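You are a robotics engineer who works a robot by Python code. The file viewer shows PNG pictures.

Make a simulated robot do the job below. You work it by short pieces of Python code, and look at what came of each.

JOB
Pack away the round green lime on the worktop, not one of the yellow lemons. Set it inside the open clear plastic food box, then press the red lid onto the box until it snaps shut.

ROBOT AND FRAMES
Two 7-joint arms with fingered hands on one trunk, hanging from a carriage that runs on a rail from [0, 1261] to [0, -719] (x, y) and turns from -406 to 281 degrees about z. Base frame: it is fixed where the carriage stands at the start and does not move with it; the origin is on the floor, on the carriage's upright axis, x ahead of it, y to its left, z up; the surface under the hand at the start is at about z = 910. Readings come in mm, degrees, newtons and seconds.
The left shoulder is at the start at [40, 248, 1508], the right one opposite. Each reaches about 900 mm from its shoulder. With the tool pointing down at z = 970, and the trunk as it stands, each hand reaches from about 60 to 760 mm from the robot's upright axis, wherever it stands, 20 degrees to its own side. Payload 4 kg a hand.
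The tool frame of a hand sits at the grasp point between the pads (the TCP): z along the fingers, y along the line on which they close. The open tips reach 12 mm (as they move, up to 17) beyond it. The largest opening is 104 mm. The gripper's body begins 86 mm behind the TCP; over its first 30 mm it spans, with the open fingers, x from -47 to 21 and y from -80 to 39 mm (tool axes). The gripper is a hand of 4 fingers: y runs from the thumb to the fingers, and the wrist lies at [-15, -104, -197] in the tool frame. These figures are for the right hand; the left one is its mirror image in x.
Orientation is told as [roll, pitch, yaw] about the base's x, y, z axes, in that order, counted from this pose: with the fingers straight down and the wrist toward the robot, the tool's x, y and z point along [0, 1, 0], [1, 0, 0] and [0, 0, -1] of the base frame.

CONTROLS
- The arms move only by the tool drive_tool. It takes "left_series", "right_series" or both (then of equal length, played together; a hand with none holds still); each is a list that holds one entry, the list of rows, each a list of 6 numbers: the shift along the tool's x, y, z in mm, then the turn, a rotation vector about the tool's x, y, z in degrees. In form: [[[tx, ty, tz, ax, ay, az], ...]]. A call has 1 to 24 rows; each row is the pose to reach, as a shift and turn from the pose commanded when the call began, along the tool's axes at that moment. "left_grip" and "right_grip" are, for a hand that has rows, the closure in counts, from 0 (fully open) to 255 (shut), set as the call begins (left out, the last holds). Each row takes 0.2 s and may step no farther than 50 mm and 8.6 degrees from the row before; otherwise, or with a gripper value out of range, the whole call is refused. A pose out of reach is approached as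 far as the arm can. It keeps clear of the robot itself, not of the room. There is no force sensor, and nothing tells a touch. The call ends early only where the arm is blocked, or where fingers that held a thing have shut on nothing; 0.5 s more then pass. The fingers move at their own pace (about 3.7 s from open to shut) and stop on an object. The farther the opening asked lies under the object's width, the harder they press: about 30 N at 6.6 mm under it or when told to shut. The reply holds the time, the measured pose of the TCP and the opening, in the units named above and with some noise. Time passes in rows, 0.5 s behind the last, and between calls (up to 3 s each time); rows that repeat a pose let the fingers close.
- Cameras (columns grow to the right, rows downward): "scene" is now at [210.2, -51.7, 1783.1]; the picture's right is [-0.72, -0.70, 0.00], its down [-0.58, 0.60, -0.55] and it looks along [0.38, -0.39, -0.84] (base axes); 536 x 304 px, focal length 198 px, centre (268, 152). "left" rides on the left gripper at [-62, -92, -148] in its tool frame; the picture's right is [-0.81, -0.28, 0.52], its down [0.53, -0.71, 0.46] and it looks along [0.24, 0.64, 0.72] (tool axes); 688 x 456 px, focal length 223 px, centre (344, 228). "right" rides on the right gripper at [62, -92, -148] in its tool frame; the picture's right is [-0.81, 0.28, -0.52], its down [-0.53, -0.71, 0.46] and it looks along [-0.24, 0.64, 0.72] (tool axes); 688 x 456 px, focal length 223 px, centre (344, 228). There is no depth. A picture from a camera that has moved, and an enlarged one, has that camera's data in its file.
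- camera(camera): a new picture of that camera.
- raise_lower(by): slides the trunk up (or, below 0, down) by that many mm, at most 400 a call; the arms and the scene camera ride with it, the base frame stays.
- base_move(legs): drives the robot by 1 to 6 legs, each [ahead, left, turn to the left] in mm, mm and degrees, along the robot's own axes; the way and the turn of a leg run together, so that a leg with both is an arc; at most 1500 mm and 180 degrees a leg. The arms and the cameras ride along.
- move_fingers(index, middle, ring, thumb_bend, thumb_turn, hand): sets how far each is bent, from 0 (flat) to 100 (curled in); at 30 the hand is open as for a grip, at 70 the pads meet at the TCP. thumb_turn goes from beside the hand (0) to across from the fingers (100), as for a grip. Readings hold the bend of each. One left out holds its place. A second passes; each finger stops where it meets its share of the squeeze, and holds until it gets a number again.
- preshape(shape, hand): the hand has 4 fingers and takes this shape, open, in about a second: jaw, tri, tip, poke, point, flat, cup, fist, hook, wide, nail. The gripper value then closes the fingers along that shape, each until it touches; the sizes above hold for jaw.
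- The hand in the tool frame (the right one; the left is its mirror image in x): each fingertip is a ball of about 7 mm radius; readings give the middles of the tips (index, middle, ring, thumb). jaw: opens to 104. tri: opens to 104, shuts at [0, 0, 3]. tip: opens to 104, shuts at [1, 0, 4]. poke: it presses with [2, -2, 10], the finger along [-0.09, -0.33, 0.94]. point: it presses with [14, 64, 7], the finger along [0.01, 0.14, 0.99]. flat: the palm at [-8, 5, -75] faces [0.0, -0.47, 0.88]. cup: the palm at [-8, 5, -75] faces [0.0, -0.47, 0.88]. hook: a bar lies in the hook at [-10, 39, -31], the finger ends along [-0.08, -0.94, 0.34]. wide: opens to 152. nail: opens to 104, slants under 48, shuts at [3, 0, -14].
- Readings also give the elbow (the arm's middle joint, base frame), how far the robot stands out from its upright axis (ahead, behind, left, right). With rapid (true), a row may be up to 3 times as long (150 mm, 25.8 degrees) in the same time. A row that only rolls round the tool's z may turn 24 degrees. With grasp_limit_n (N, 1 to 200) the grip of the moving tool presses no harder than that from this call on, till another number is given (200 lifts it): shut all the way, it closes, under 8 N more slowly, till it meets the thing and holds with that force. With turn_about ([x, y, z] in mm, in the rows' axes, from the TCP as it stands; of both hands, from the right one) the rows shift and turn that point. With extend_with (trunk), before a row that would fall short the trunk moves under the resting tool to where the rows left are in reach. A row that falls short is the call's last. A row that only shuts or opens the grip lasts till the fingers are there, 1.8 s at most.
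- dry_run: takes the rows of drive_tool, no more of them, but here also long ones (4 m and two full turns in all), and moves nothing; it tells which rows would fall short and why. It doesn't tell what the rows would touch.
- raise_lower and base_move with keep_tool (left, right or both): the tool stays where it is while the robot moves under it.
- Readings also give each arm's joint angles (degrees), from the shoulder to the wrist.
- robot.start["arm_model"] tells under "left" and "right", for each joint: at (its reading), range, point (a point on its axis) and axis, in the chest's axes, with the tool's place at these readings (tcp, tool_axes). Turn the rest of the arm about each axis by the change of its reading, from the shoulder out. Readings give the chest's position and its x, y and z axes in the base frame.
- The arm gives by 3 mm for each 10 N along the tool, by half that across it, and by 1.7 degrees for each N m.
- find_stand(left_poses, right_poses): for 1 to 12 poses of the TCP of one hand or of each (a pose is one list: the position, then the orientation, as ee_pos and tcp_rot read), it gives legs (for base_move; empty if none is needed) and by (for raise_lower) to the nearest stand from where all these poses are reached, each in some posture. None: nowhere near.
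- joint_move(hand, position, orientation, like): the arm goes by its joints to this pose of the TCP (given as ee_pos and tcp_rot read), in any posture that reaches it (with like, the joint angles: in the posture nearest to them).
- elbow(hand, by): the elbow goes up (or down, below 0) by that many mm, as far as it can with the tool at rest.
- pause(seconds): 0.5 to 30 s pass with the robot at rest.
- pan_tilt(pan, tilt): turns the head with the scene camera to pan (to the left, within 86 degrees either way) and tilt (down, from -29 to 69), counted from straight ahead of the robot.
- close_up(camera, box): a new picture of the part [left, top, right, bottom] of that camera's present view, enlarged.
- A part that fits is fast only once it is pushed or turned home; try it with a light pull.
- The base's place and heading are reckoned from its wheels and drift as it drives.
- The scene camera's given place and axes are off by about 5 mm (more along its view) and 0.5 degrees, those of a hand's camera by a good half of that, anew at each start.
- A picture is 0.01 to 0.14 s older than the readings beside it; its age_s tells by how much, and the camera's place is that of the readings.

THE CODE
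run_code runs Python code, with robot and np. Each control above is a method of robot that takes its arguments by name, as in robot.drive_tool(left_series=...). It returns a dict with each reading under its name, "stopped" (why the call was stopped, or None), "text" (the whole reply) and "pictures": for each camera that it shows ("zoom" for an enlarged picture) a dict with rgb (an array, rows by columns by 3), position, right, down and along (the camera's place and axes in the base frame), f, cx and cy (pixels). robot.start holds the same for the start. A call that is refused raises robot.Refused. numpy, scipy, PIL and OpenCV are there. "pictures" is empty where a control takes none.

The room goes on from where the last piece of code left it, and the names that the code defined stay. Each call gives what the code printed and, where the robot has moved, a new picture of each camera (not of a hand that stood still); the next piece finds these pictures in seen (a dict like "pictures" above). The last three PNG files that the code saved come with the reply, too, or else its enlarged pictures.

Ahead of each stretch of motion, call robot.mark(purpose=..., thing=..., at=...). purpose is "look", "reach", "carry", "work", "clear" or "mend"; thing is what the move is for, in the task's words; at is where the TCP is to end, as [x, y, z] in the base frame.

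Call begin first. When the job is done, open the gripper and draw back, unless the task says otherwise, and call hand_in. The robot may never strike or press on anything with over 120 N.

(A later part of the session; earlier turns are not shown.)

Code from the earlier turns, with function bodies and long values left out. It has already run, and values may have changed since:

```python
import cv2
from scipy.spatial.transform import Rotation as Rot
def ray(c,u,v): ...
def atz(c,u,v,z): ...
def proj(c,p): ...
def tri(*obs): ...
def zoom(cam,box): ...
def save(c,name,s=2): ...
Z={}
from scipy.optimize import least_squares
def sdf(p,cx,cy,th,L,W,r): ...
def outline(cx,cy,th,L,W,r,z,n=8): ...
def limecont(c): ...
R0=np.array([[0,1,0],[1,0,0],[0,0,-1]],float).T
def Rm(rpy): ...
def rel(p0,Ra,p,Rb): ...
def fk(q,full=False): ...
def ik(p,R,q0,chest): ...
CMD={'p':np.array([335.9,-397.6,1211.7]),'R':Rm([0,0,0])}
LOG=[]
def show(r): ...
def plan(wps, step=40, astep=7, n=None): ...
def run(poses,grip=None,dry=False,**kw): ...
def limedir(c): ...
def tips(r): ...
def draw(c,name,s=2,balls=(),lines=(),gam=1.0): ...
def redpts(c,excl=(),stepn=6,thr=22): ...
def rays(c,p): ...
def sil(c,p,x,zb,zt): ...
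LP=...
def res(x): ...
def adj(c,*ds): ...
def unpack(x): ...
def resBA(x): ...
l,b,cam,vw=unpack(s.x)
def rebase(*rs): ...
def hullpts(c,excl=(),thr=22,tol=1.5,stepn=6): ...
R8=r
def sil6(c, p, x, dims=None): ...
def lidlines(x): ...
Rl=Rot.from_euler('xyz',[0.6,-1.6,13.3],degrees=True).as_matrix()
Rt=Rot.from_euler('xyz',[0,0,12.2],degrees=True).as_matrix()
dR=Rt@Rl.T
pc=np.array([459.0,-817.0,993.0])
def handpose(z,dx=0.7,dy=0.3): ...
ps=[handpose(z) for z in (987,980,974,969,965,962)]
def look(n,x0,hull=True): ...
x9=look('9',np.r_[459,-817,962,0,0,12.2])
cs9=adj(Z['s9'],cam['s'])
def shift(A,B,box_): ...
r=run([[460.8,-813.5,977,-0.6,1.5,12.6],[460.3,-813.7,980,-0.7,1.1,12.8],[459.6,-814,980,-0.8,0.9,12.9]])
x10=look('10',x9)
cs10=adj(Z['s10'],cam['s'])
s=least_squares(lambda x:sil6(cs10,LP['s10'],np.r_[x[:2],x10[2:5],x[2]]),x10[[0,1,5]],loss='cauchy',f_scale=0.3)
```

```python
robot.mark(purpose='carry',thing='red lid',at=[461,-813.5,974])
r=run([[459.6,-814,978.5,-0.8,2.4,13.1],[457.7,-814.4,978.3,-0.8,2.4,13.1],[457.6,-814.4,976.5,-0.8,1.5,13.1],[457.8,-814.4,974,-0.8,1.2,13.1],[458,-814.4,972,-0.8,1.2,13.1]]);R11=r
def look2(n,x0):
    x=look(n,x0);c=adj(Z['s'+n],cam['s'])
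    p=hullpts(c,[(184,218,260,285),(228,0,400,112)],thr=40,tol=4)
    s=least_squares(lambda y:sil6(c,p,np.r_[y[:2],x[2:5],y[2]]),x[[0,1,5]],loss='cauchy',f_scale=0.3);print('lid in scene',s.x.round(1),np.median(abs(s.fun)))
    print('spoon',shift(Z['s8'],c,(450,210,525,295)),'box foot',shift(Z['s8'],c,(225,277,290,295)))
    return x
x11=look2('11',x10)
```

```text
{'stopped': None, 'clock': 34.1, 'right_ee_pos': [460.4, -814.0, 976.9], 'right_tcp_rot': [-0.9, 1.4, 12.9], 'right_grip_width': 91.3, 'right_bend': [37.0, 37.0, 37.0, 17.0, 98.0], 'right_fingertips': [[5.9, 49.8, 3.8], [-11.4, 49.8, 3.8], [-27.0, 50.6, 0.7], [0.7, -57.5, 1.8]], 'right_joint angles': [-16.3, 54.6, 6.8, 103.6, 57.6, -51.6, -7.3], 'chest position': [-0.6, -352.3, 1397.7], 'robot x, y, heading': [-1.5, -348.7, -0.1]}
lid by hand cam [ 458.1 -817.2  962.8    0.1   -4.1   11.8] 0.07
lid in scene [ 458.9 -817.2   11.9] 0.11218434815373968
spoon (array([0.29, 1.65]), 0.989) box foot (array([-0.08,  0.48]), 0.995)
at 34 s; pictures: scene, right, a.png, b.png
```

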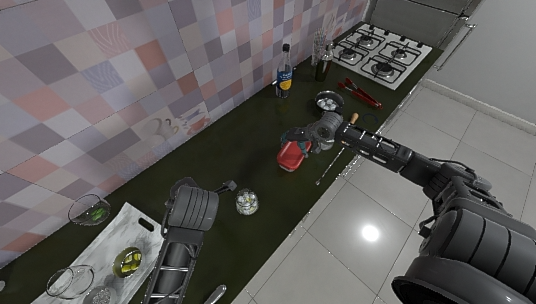

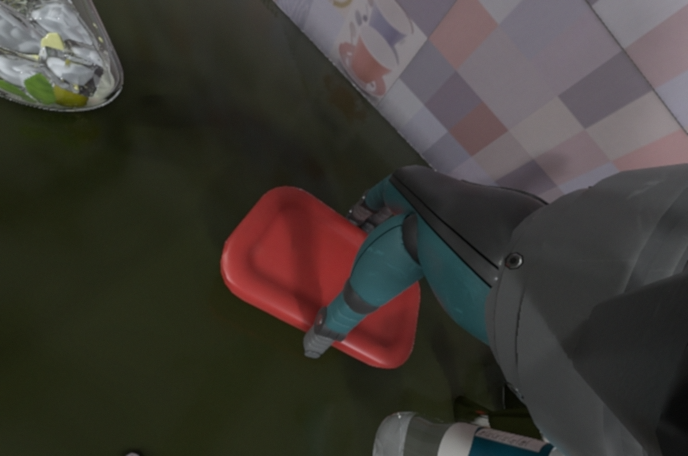

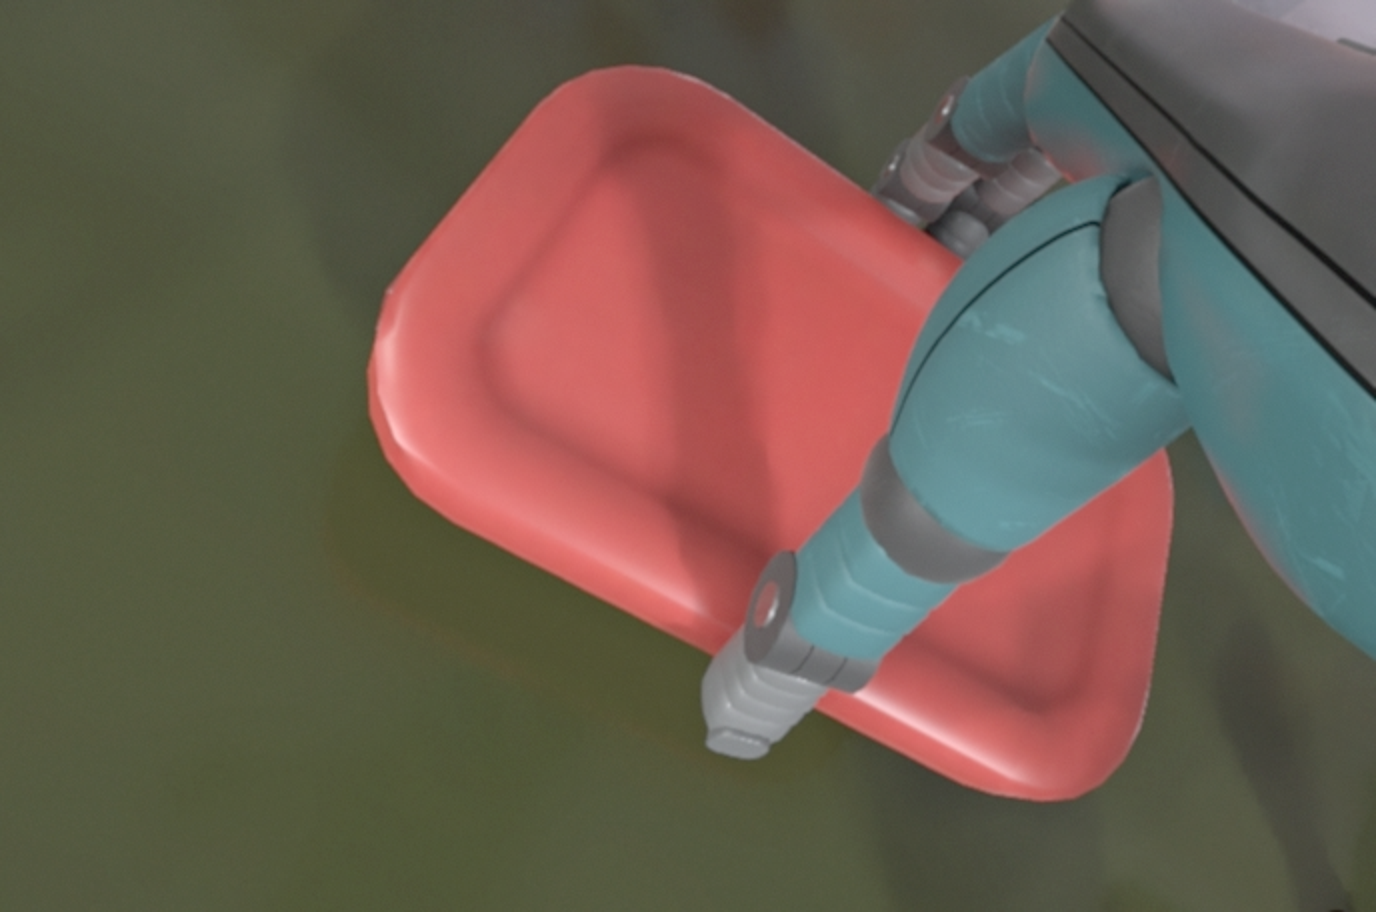

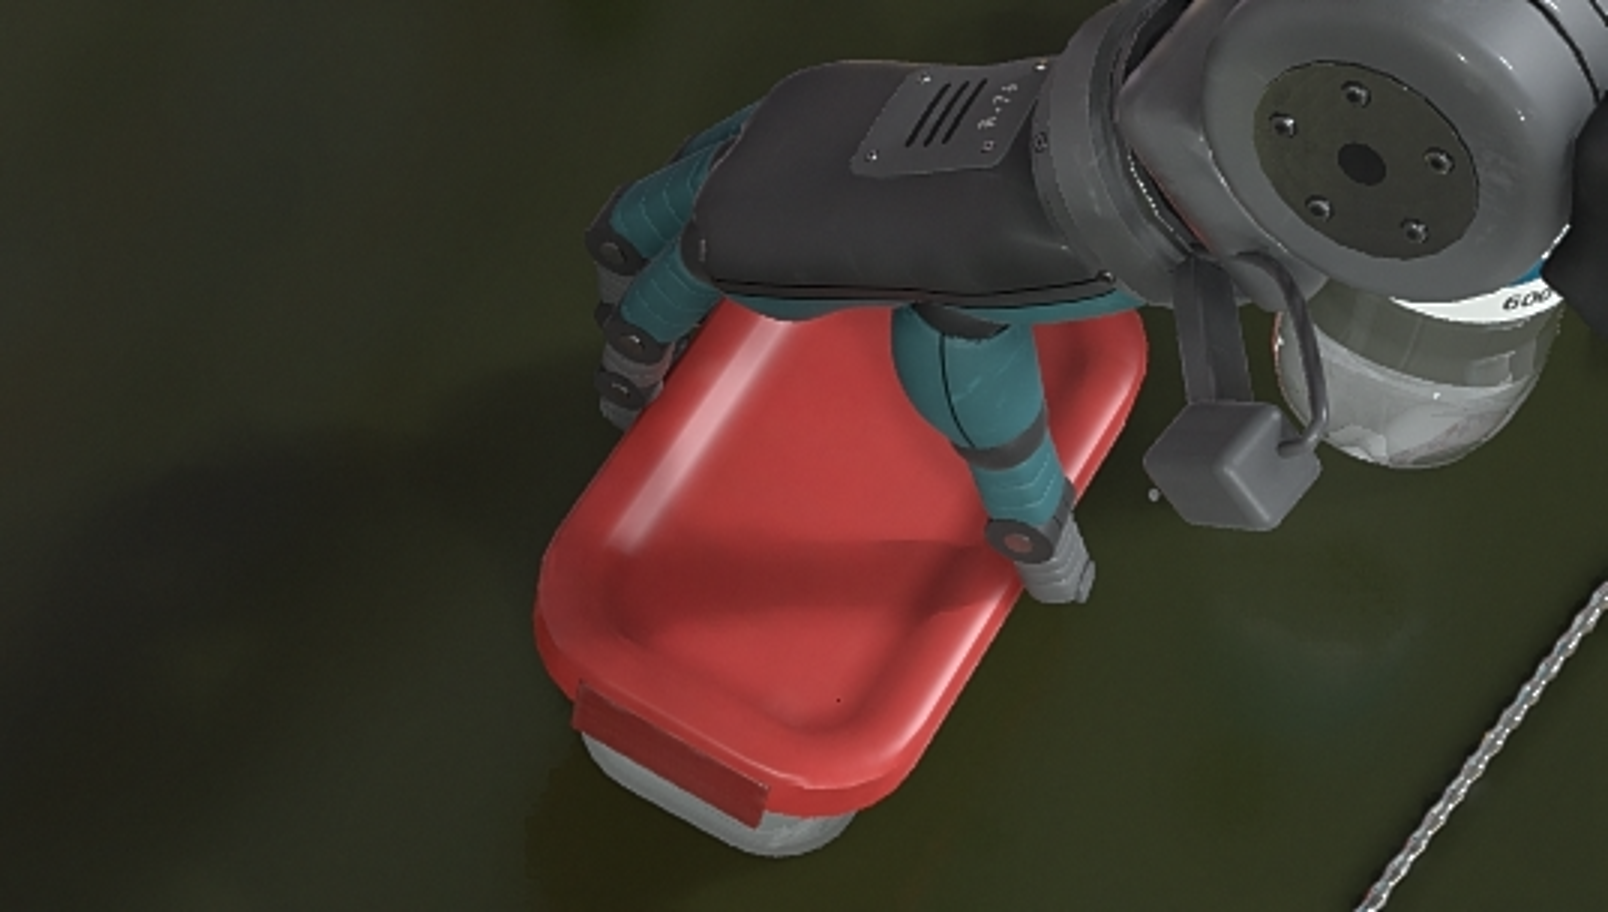

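```python
robot.mark(purpose='work',thing='red lid',at=[461.5,-813.8,972])
r=run([[458.5,-814.3,970.3,-0.8,2.4,13.1],[459.0,-814.2,968.7,-0.8,3.6,13.1],[459.3,-814.1,967.5,-0.8,4.4,13.1]]);R12=r
x12=look2('12',np.r_[x11[:2],960,0,-1,12])
```

```text
{'stopped': None, 'clock': 34.9, 'right_ee_pos': [463.0, -813.7, 975.5], 'right_tcp_rot': [-0.8, 4.3, 12.8], 'right_grip_width': 91.0, 'right_bend': [37.0, 37.0, 38.0, 17.0, 98.0], 'right_fingertips': [[6.6, 48.8, 4.2], [-11.3, 49.5, 3.3], [-27.0, 50.6, 0.7], [-0.3, -59.6, 1.8]], 'right_joint angles': [-12.7, 55.3, 3.7, 102.2, 57.3, -54.8, -6.3], 'chest position': [0.4, -352.9, 1398.7], 'robot x, y, heading': [-1.5, -348.6, -0.1]}
lid by hand cam [ 459.3 -816.1  960.2    0.1   -1.3   11.9] 0.05
lid in scene [ 460.2 -817.    12. ] 0.13075775402673884
spoon (array([0.36, 1.83]), 0.985) box foot (array([-0.28,  0.83]), 0.997)
at 35 s; pictures: scene, right, a.png, b.png
```

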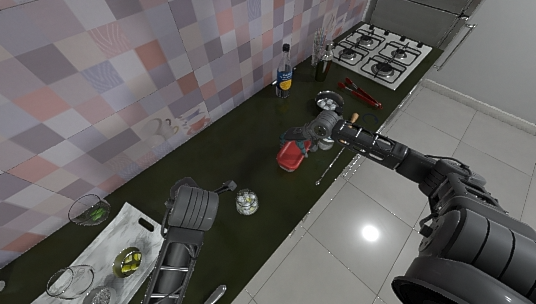

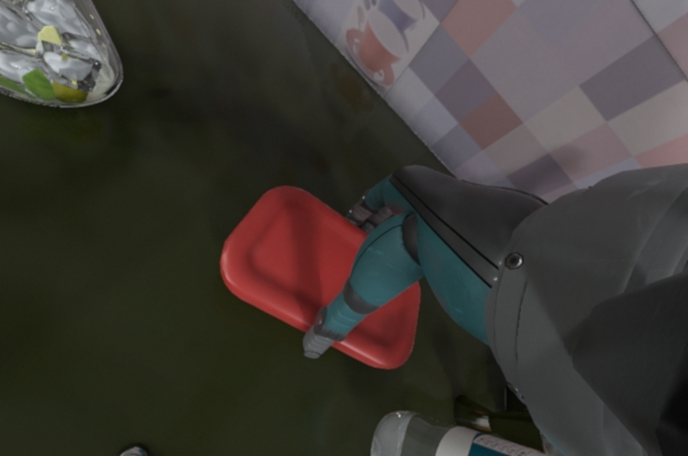

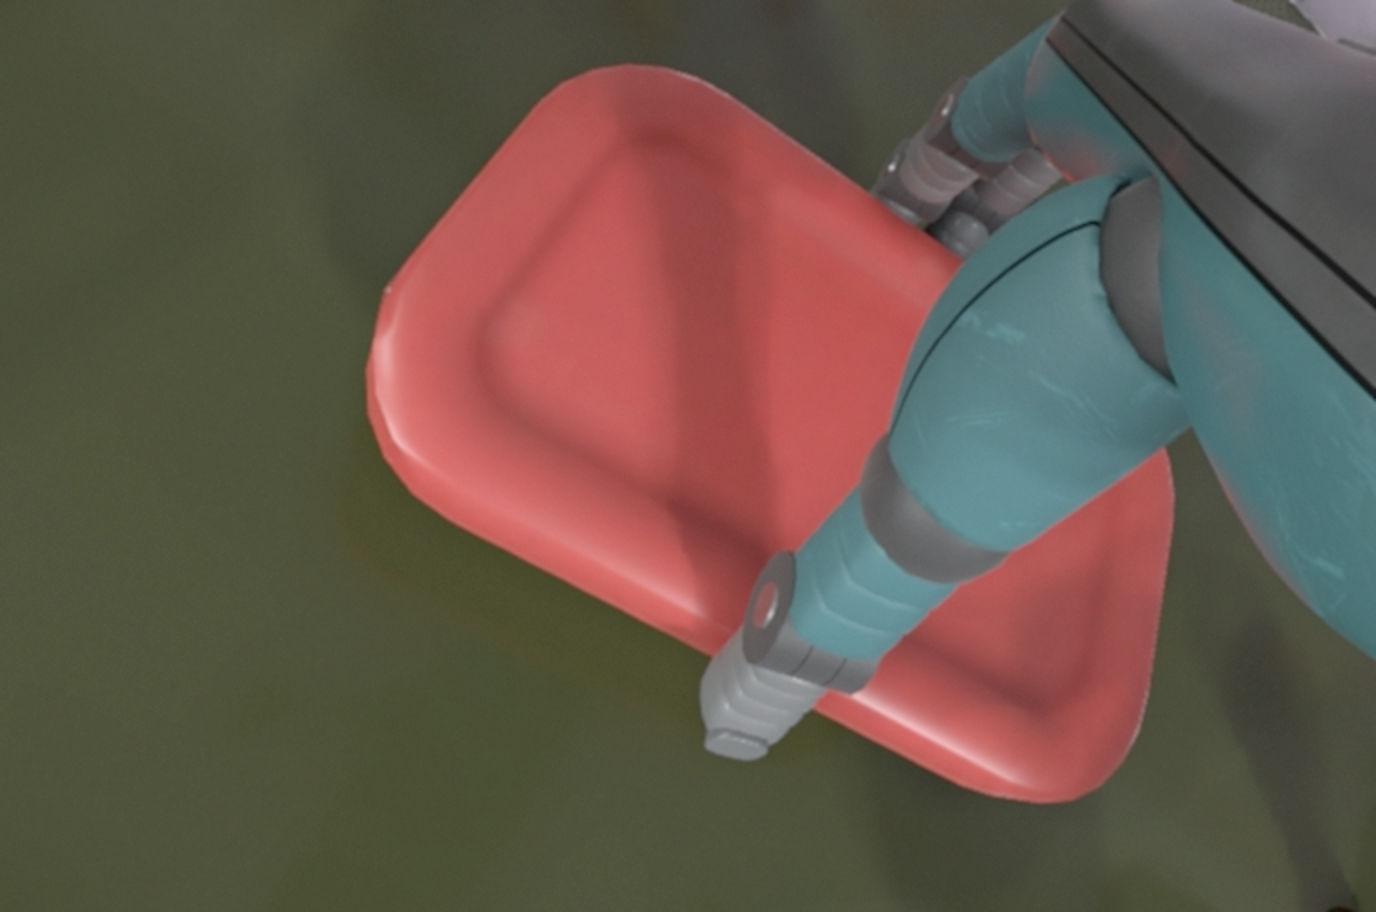

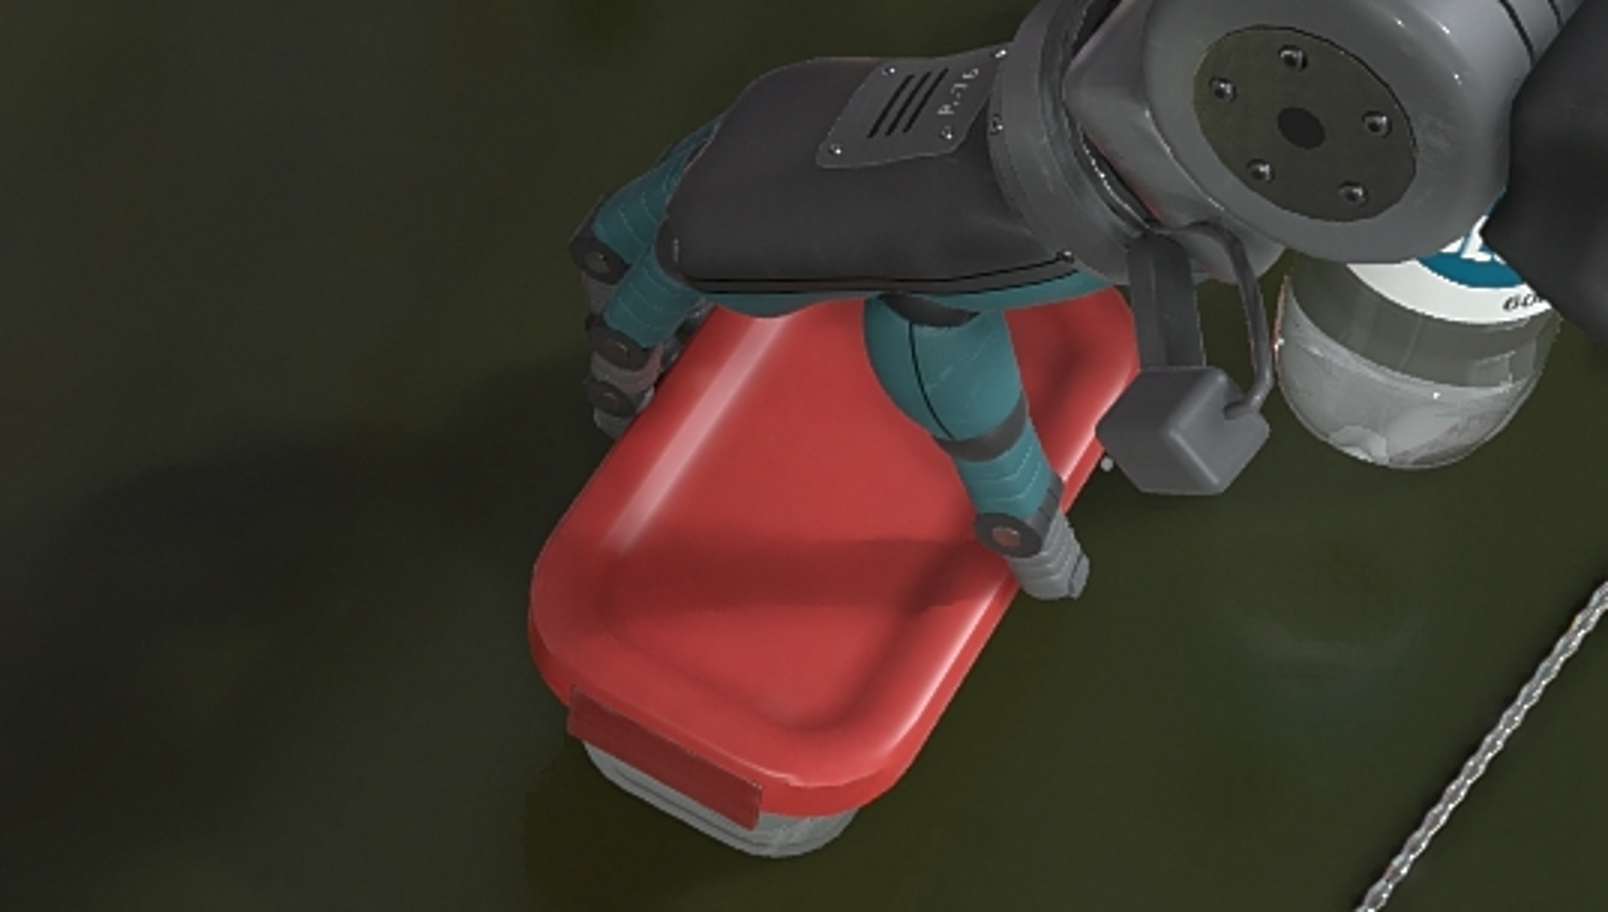

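```python
robot.mark(purpose='clear',thing='red lid',at=[458,-810,1006])
r=run([[459.5,-814.1,972.5,-0.8,4.4,13.1],[459.6,-814.1,974,-0.8,4.4,13.1],[459,-814.1,976,-0.8,4.2,13.1],[458,-814,982,-0.6,3.4,13],[457,-813,991,-0.4,2.0,12.8],[455.5,-811,999,-0.1,0.8,12.6],[454.5,-810,1003,0,0,12.5]],grip=62)
if r['stopped'] is None and r['right_grip_width']>105:
    robot.mark(purpose='work',thing='red lid',at=[452,-808,957])
    r=robot.preshape(shape='fist',hand='right');show(r)
R13=r
x13=look2('13',np.r_[x12[:2],960,0,0,12])
draw(adj(Z['r13'],cam['r']),'a.png',2,balls=[(t,7) for t in tips(r)],gam=0.7)
```

```text
{'stopped': None, 'clock': 36.7, 'right_ee_pos': [456.1, -809.6, 1001.7], 'right_tcp_rot': [0.3, -0.1, 12.6], 'right_grip_width': 115.7, 'right_bend': [28.0, 27.0, 27.0, 14.0, 97.0], 'right_fingertips': [[5.6, 63.6, 0.0], [-10.7, 64.9, 0.4], [-28.3, 65.6, -3.1], [0.2, -64.5, -2.6]], 'right_joint angles': [-20.3, 56.1, 11.5, 107.6, 60.1, -52.0, -5.6], 'chest position': [0.2, -350.5, 1397.7], 'robot x, y, heading': [-1.5, -348.7, -0.1]}
{'stopped': None, 'clock': 38.3, 'right_ee_pos': [456.5, -809.6, 1001.9], 'right_tcp_rot': [0.3, -0.1, 12.5], 'right_grip_width': 0.0, 'right_bend': [97.0, 96.0, 97.0, 88.0, 64.0], 'right_fingertips': [[4.9, -5.4, -53.9], [-10.4, -7.8, -51.7], [-25.0, -10.7, -58.2], [19.7, 22.5, -21.0]], 'right_joint angles': [-20.3, 56.1, 11.5, 107.6, 60.0, -52.1, -5.6], 'chest position': [0.3, -350.5, 1397.7], 'robot x, y, heading': [-1.5, -348.7, -0.1]}
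lid by hand cam [ 454.7 -817.7  960.1    0.1   -0.3   12. ] 0.06
lid in scene [ 457.2 -817.6   12.1] 0.12603355452356269
spoon (array([ 0.46, -0.47]), 0.981) box foot (array([3.27, 0.43]), 0.997)
at 38 s; pictures: scene, right, b.png, a.png
```

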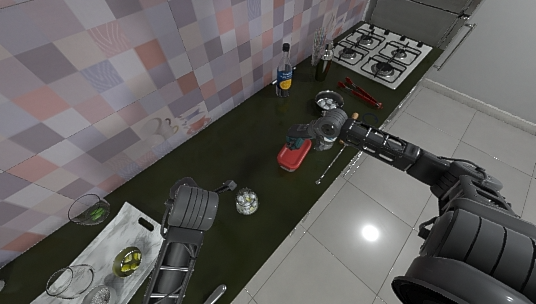

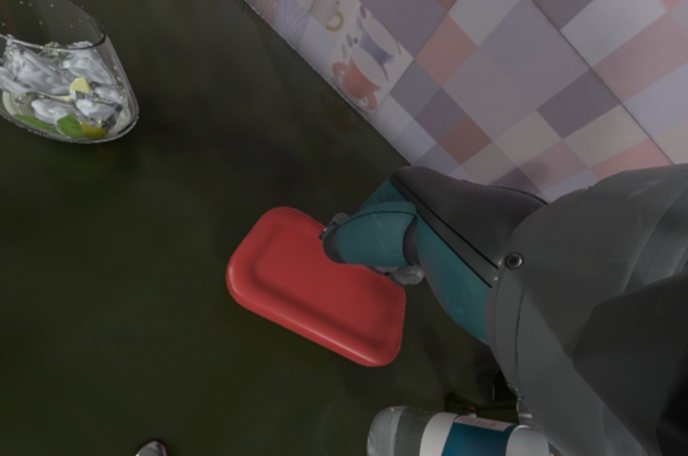

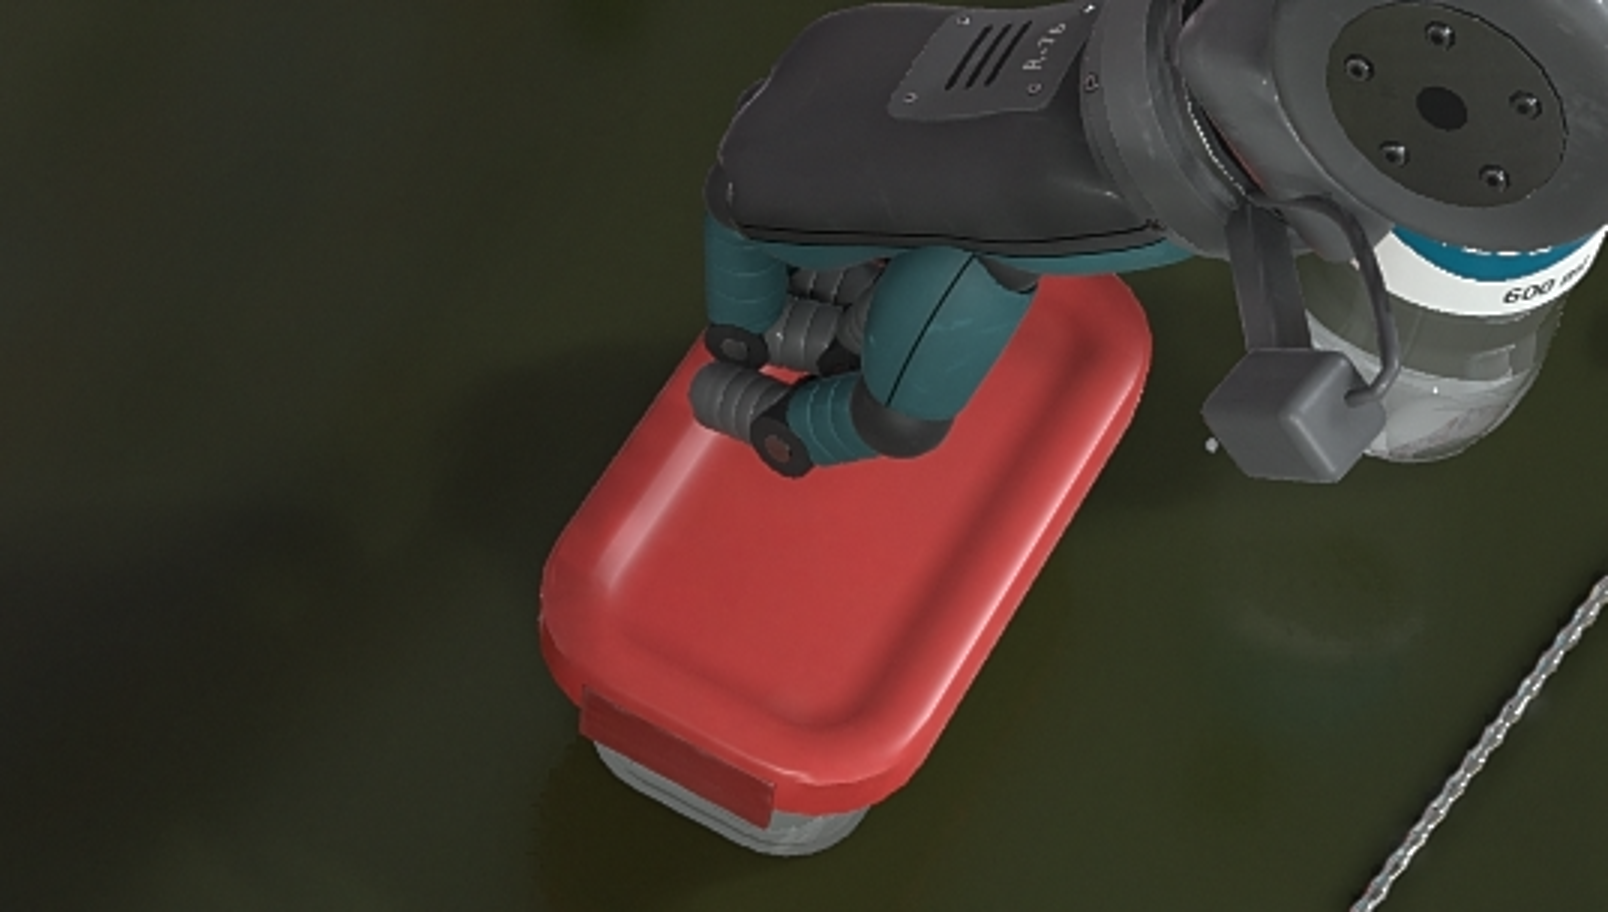

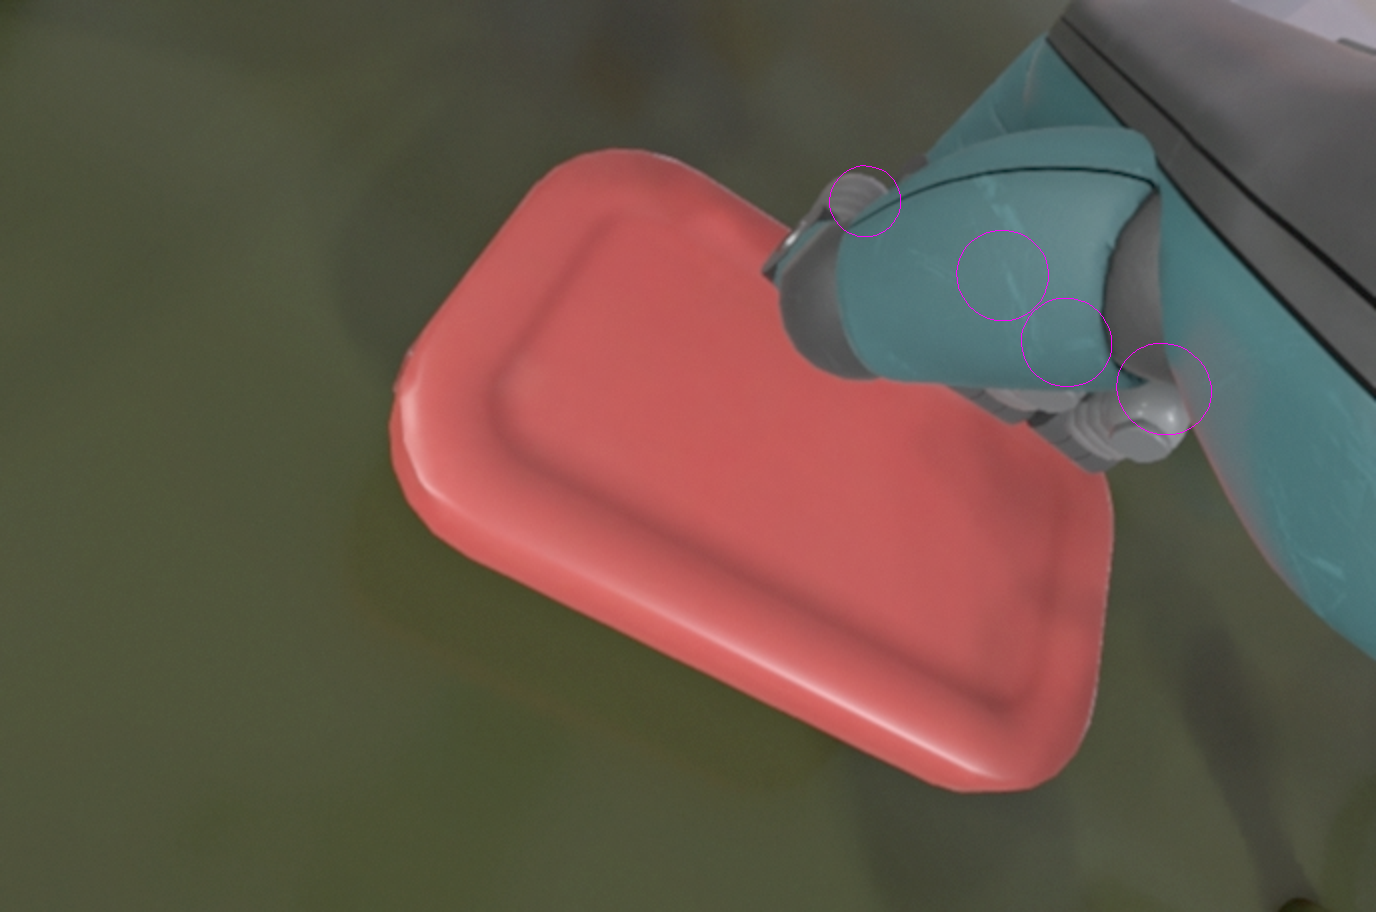

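```python
rebase(LOG[-1],LOG[-2])
cs13=adj(Z['s13'],cam['s']);Rh=CMD['R']
o,d=ray(cs13,736/3,345/3);o=Rh.T@(o-CMD['p']);d=Rh.T@d;print('index knuckle',(o+d*(14-o[0])/d[0]).round(1))
print('thumb joint',(Rh.T@(tri((cs13,780/3,447/3),(adj(Z['r13'],cam['r']),790/2,240/2))[0]-CMD['p'])).round(1))
pp=np.array([456,-817.6,0])-Rm([0,0,12.5])@[12,15,0];print(pp)
robot.mark(purpose='work',thing='red lid',at=[float(pp[0]),float(pp[1]),955])
r=run(plan([[pp[0],pp[1],982,0,0,12.5],[pp[0],pp[1],965,0,0,12.5]],step=15).tolist()+[[pp[0],pp[1],z,0,0,12.5] for z in (960,956,952,949,947)]);R14=r
x14=look2('14',x13)
```

```text
index knuckle [ 14.   24.1 -29.7]
thumb joint [ 29.9   3.9 -23. ]
[ 443.95283526 -832.56214629    0.        ]
{'stopped': None, 'clock': 40.8, 'right_ee_pos': [445.2, -833.7, 958.9], 'right_tcp_rot': [0.0, -1.0, 12.7], 'right_grip_width': 0.0, 'right_bend': [100.0, 100.0, 100.0, 89.0, 84.0], 'right_fingertips': [[5.4, -4.8, -58.2], [-9.9, -7.3, -57.3], [-24.6, -9.7, -62.5], [19.2, 20.7, -22.9]], 'right_joint angles': [-22.2, 53.7, 10.7, 101.7, 62.4, -45.9, -13.4], 'chest position': [-0.3, -352.5, 1397.9], 'robot x, y, heading': [-1.5, -348.7, -0.1]}
lid by hand cam [ 460.2 -816.5  960.4    0.    -0.6   11.8] 0.06
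lid in scene [ 461.2 -817.8   12. ] 0.09668620335814637
spoon (array([-1.06,  1.51]), 0.982) box foot (array([-2.25, -1.18]), 0.997)
at 41 s; pictures: scene, right, a.png, b.png
```

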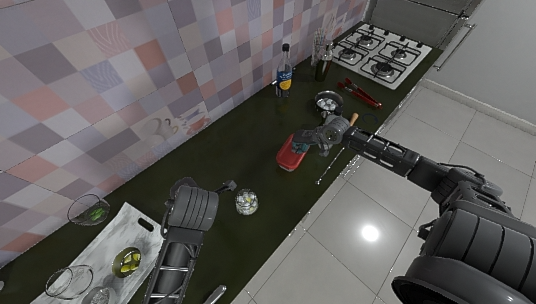

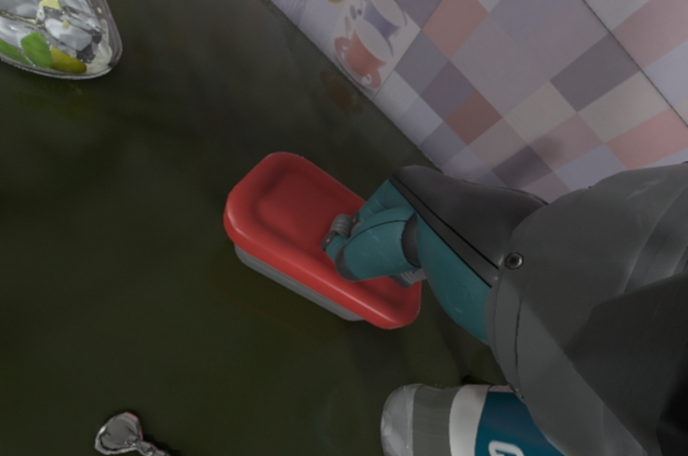

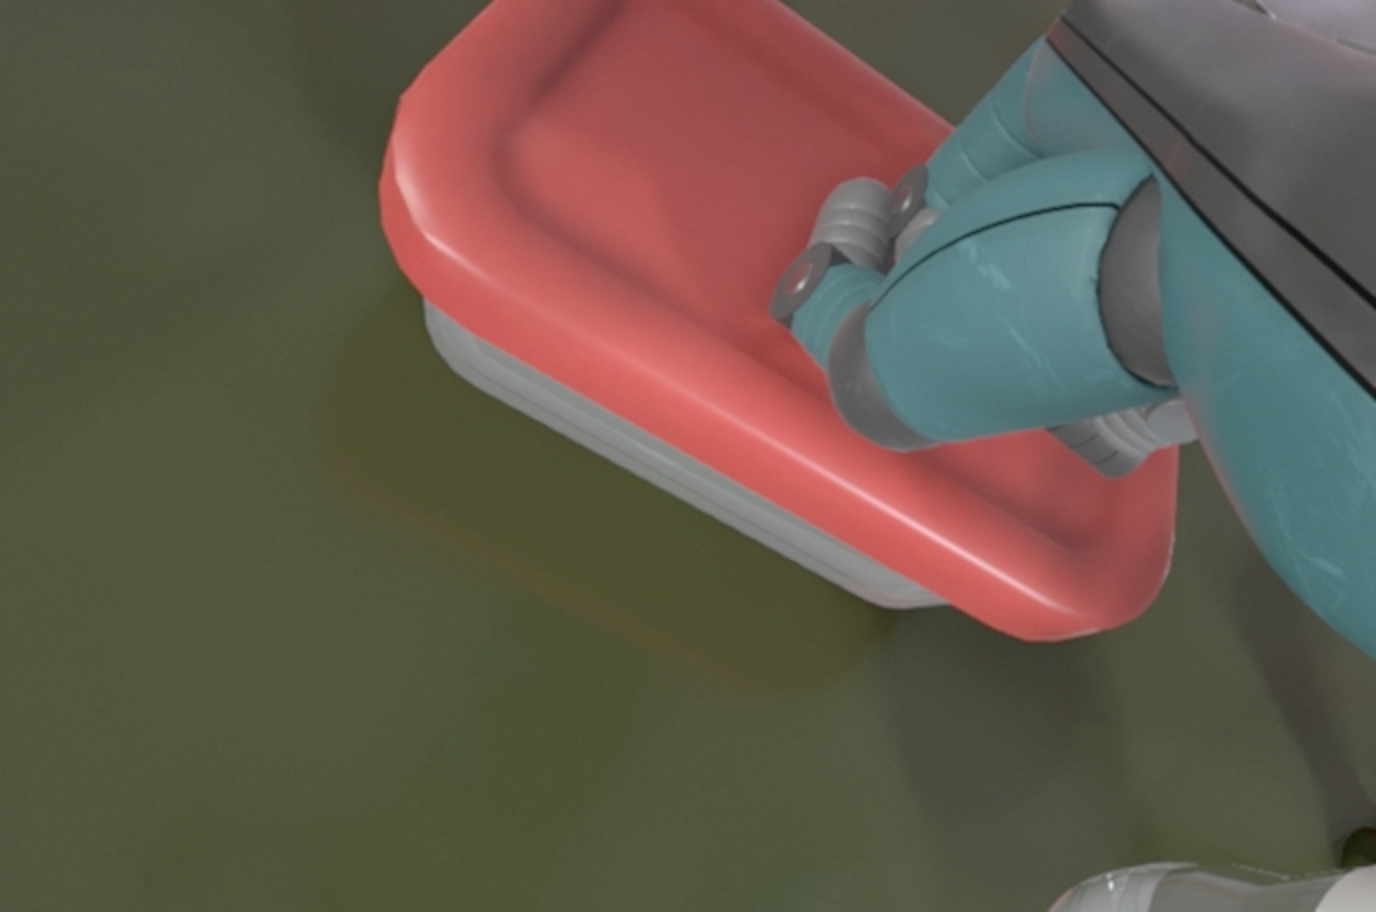

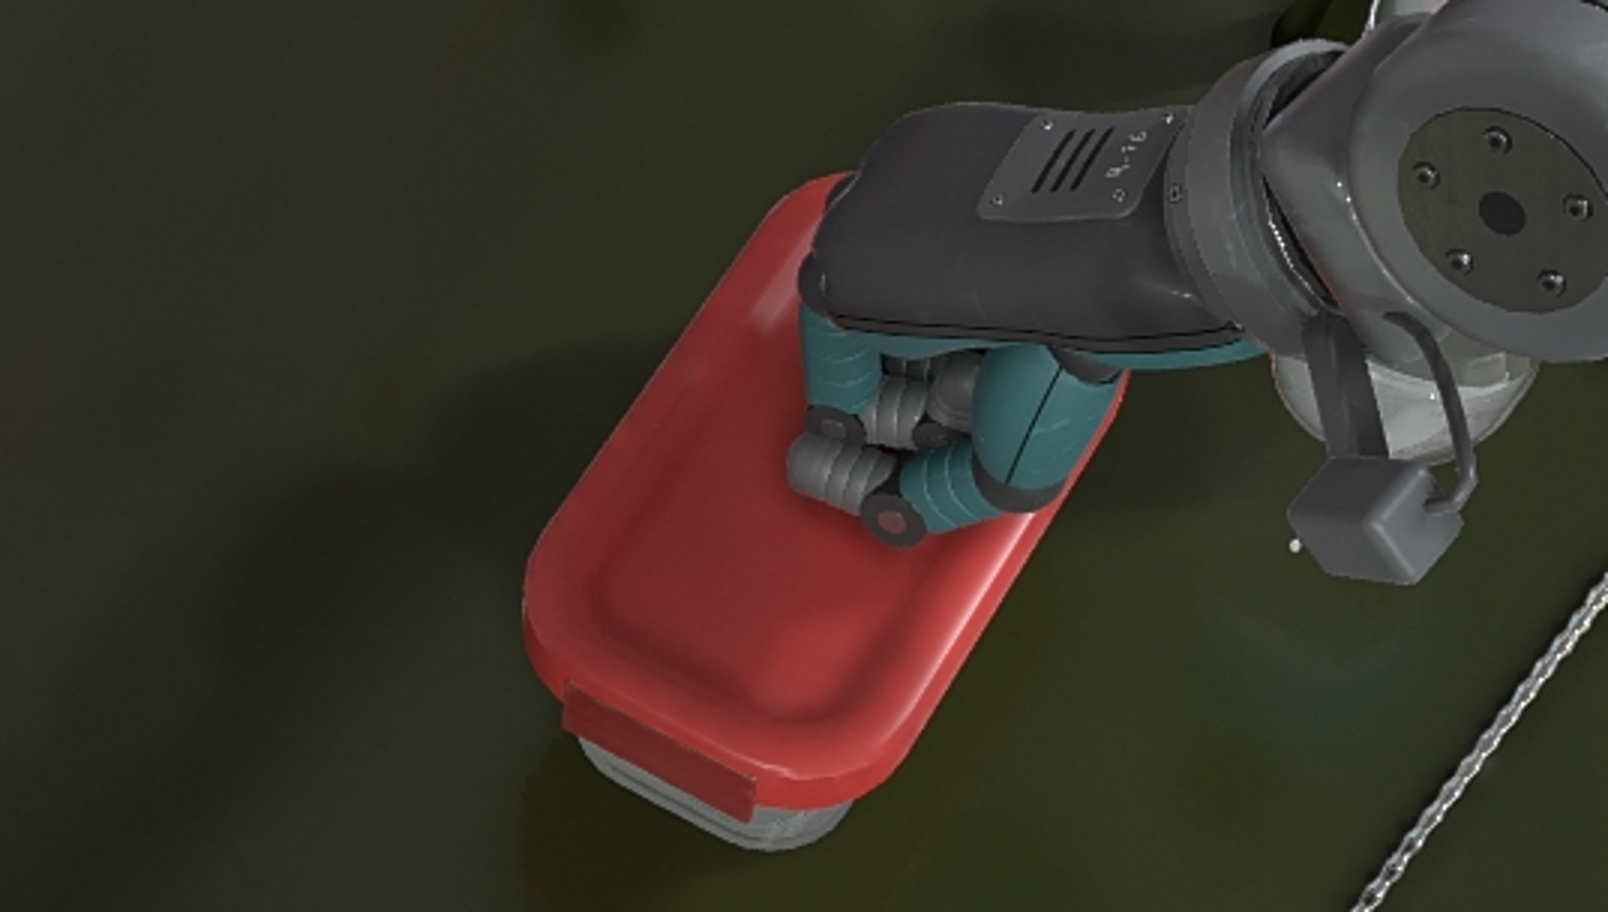

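```python
r=run([[pp[0],pp[1],z,0,0.3,12.5] for z in (944,941,939)]);R15=r
x15=look2('15',x14)
for n in ('13','14','15'):
    a=shift(Z['s14'],Z['s'+n],(172,200,262,268))[0];c=shift(Z['s14'],Z['s'+n],(225,277,290,295))[0];print(n,'lid',a,'foot',c,'rel',a-c)
```

```text
{'stopped': None, 'clock': 41.9, 'right_ee_pos': [448.7, -834.7, 957.7], 'right_tcp_rot': [0.3, -1.9, 12.8], 'right_grip_width': 0.0, 'right_bend': [100.0, 100.0, 100.0, 88.0, 84.0], 'right_fingertips': [[5.4, -4.8, -58.2], [-9.9, -7.3, -57.3], [-24.6, -9.7, -62.5], [20.8, 21.1, -23.2]], 'right_joint angles': [-21.7, 53.5, 10.4, 101.1, 63.2, -45.1, -14.3], 'chest position': [-0.1, -353.0, 1398.0], 'robot x, y, heading': [-1.5, -348.6, -0.1]}
lid by hand cam [ 463.4 -817.6  961.5   -0.    -0.7   11.9] 0.06
lid in scene [ 464.8 -817.3   12.4] 0.13619769013498484
spoon (array([-1.28,  2.5 ]), 0.981) box foot (array([-6.35, -3.41]), 0.997)
13 lid [6.71 2.01] foot [5.47 1.67] rel [1.24 0.34]
14 lid [-0.01 -0.05] foot [-0.05  0.07] rel [ 0.04 -0.12]
15 lid [-4.06 -2.18] foot [-4.16 -2.17] rel [ 0.1  -0.01]
at 42 s; pictures: scene, right, a.png, b.png
```

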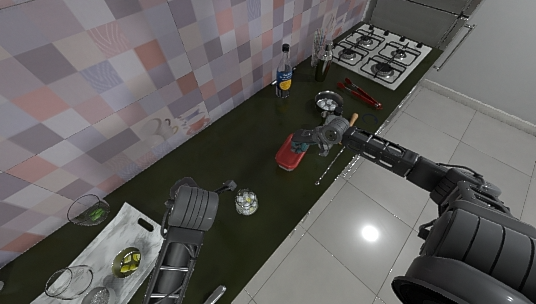

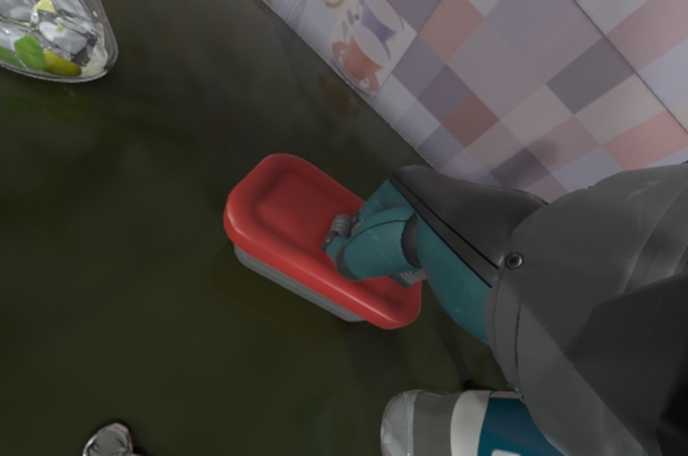

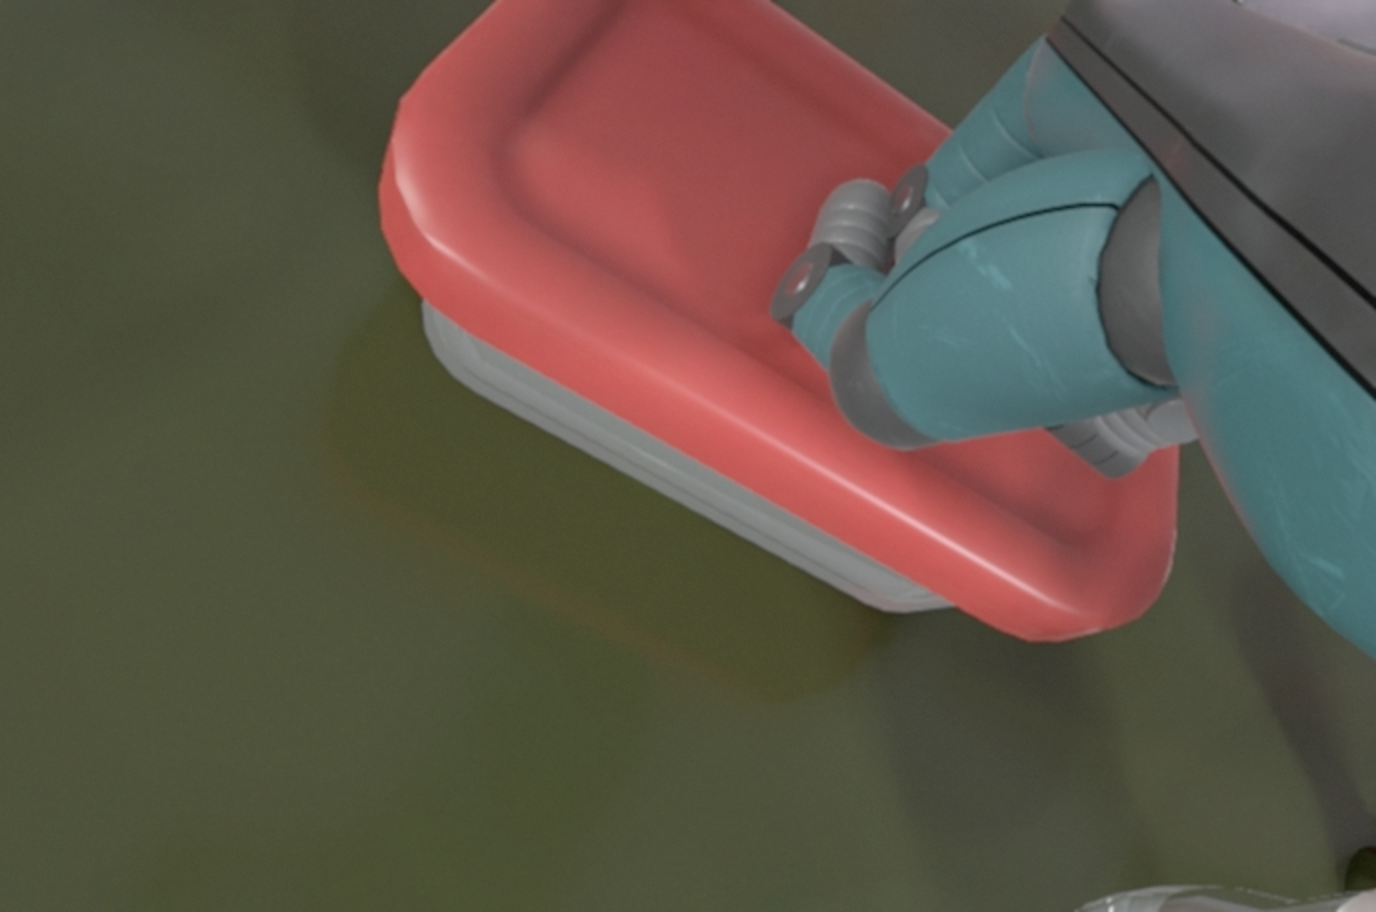

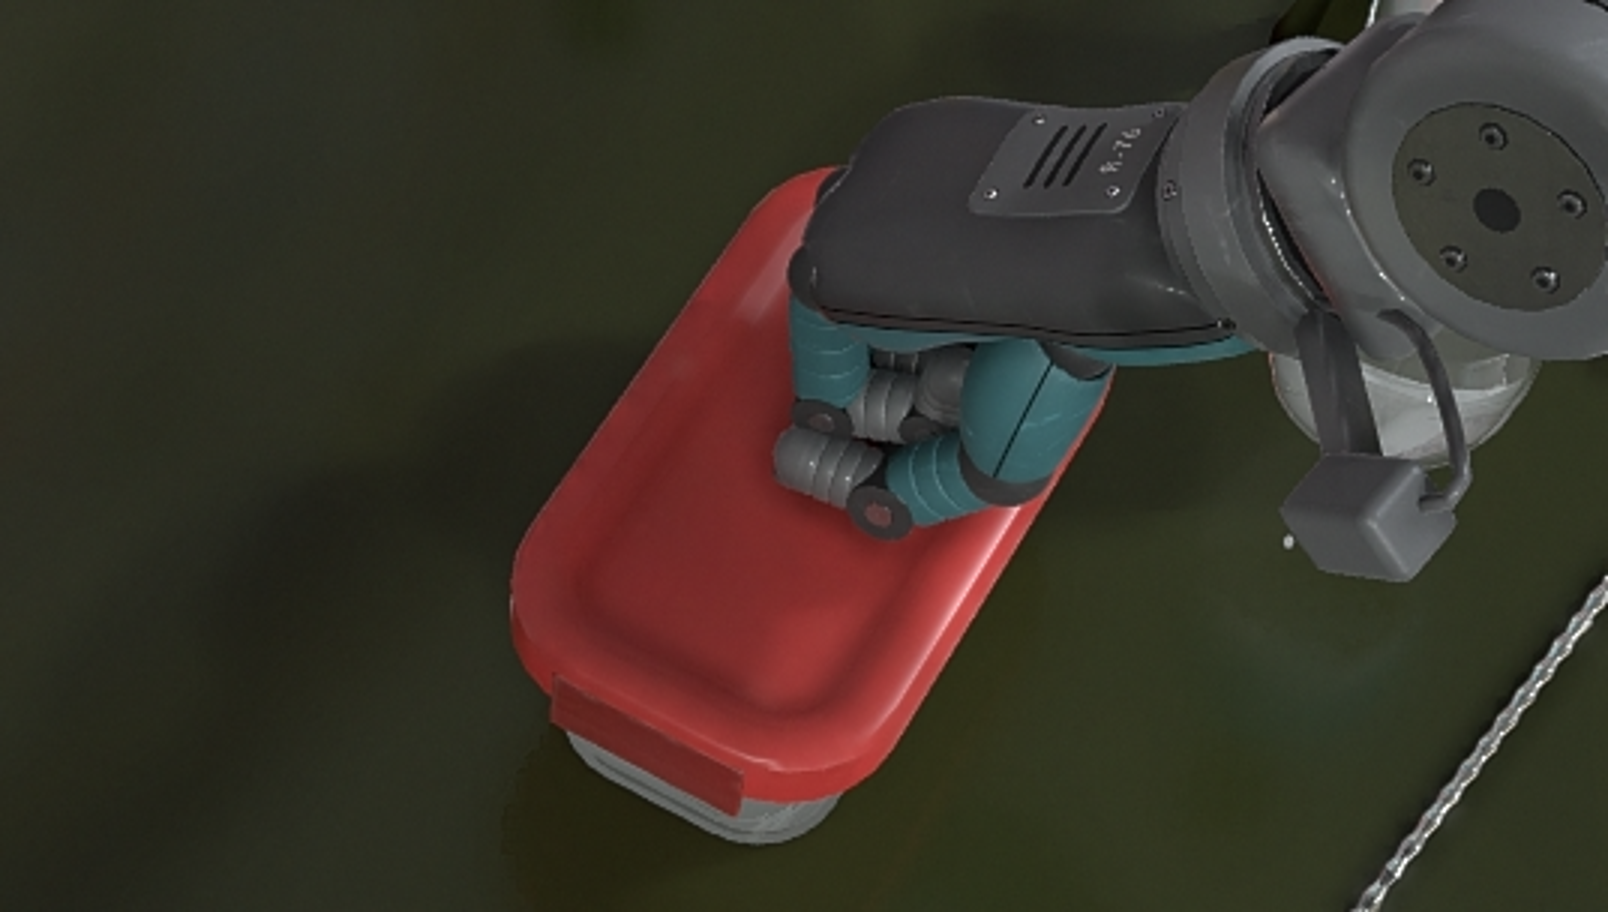

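```python
robot.mark(purpose='reach',thing='red lid',at=[461,-815,968])
r=run([[pp[0],pp[1],948,0,0.2,12.5],[pp[0],pp[1],959,0,0,12.5],[pp[0]+1,pp[1]+1,973,0,0,12.5],[450,-827,988,0,0,12.5],[457,-819,999,0,0,12.5],[461,-814,1003,0,0,12.5]])
if r['stopped'] is None:
    r=robot.preshape(shape='wide',hand='right');show(r)
R16=r
x16=look2('16',x13)
```

```text
{'stopped': None, 'clock': 43.6, 'right_ee_pos': [459.4, -813.9, 1003.6], 'right_tcp_rot': [-0.3, 0.1, 12.4], 'right_grip_width': 0.0, 'right_bend': [100.0, 100.0, 100.0, 86.0, 85.0], 'right_fingertips': [[5.4, -4.8, -58.2], [-9.9, -7.3, -57.3], [-24.6, -9.7, -62.5], [18.9, 16.3, -18.3]], 'right_joint angles': [-19.3, 56.7, 11.0, 106.8, 60.0, -52.3, -5.8], 'chest position': [-0.8, -352.1, 1398.0], 'robot x, y, heading': [-1.5, -348.7, -0.1]}
{'stopped': None, 'clock': 44.5, 'right_ee_pos': [460.2, -815.1, 1005.0], 'right_tcp_rot': [-0.3, 0.0, 12.4], 'right_grip_width': 126.2, 'right_bend': [19.0, 21.0, 20.0, 0.0, 83.0], 'right_fingertips': [[5.6, 76.4, -11.5], [-10.8, 76.1, -8.9], [-27.2, 74.0, -12.0], [1.2, -82.2, -13.1]], 'right_joint angles': [-19.1, 56.7, 10.8, 106.8, 60.0, -52.3, -5.7], 'chest position': [-0.7, -352.1, 1398.0], 'robot x, y, heading': [-1.5, -348.7, -0.1]}
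lid by hand cam [ 447.  -821.2  960.6    0.1   -0.9   13.1] 0.06
lid in scene [ 448.8 -822.1   13.3] 0.10250918956059962
spoon (array([ 0.5 , -0.43]), 0.981) box foot (array([17.65,  3.93]), 0.996)
at 45 s; pictures: scene, right, a.png, b.png
```

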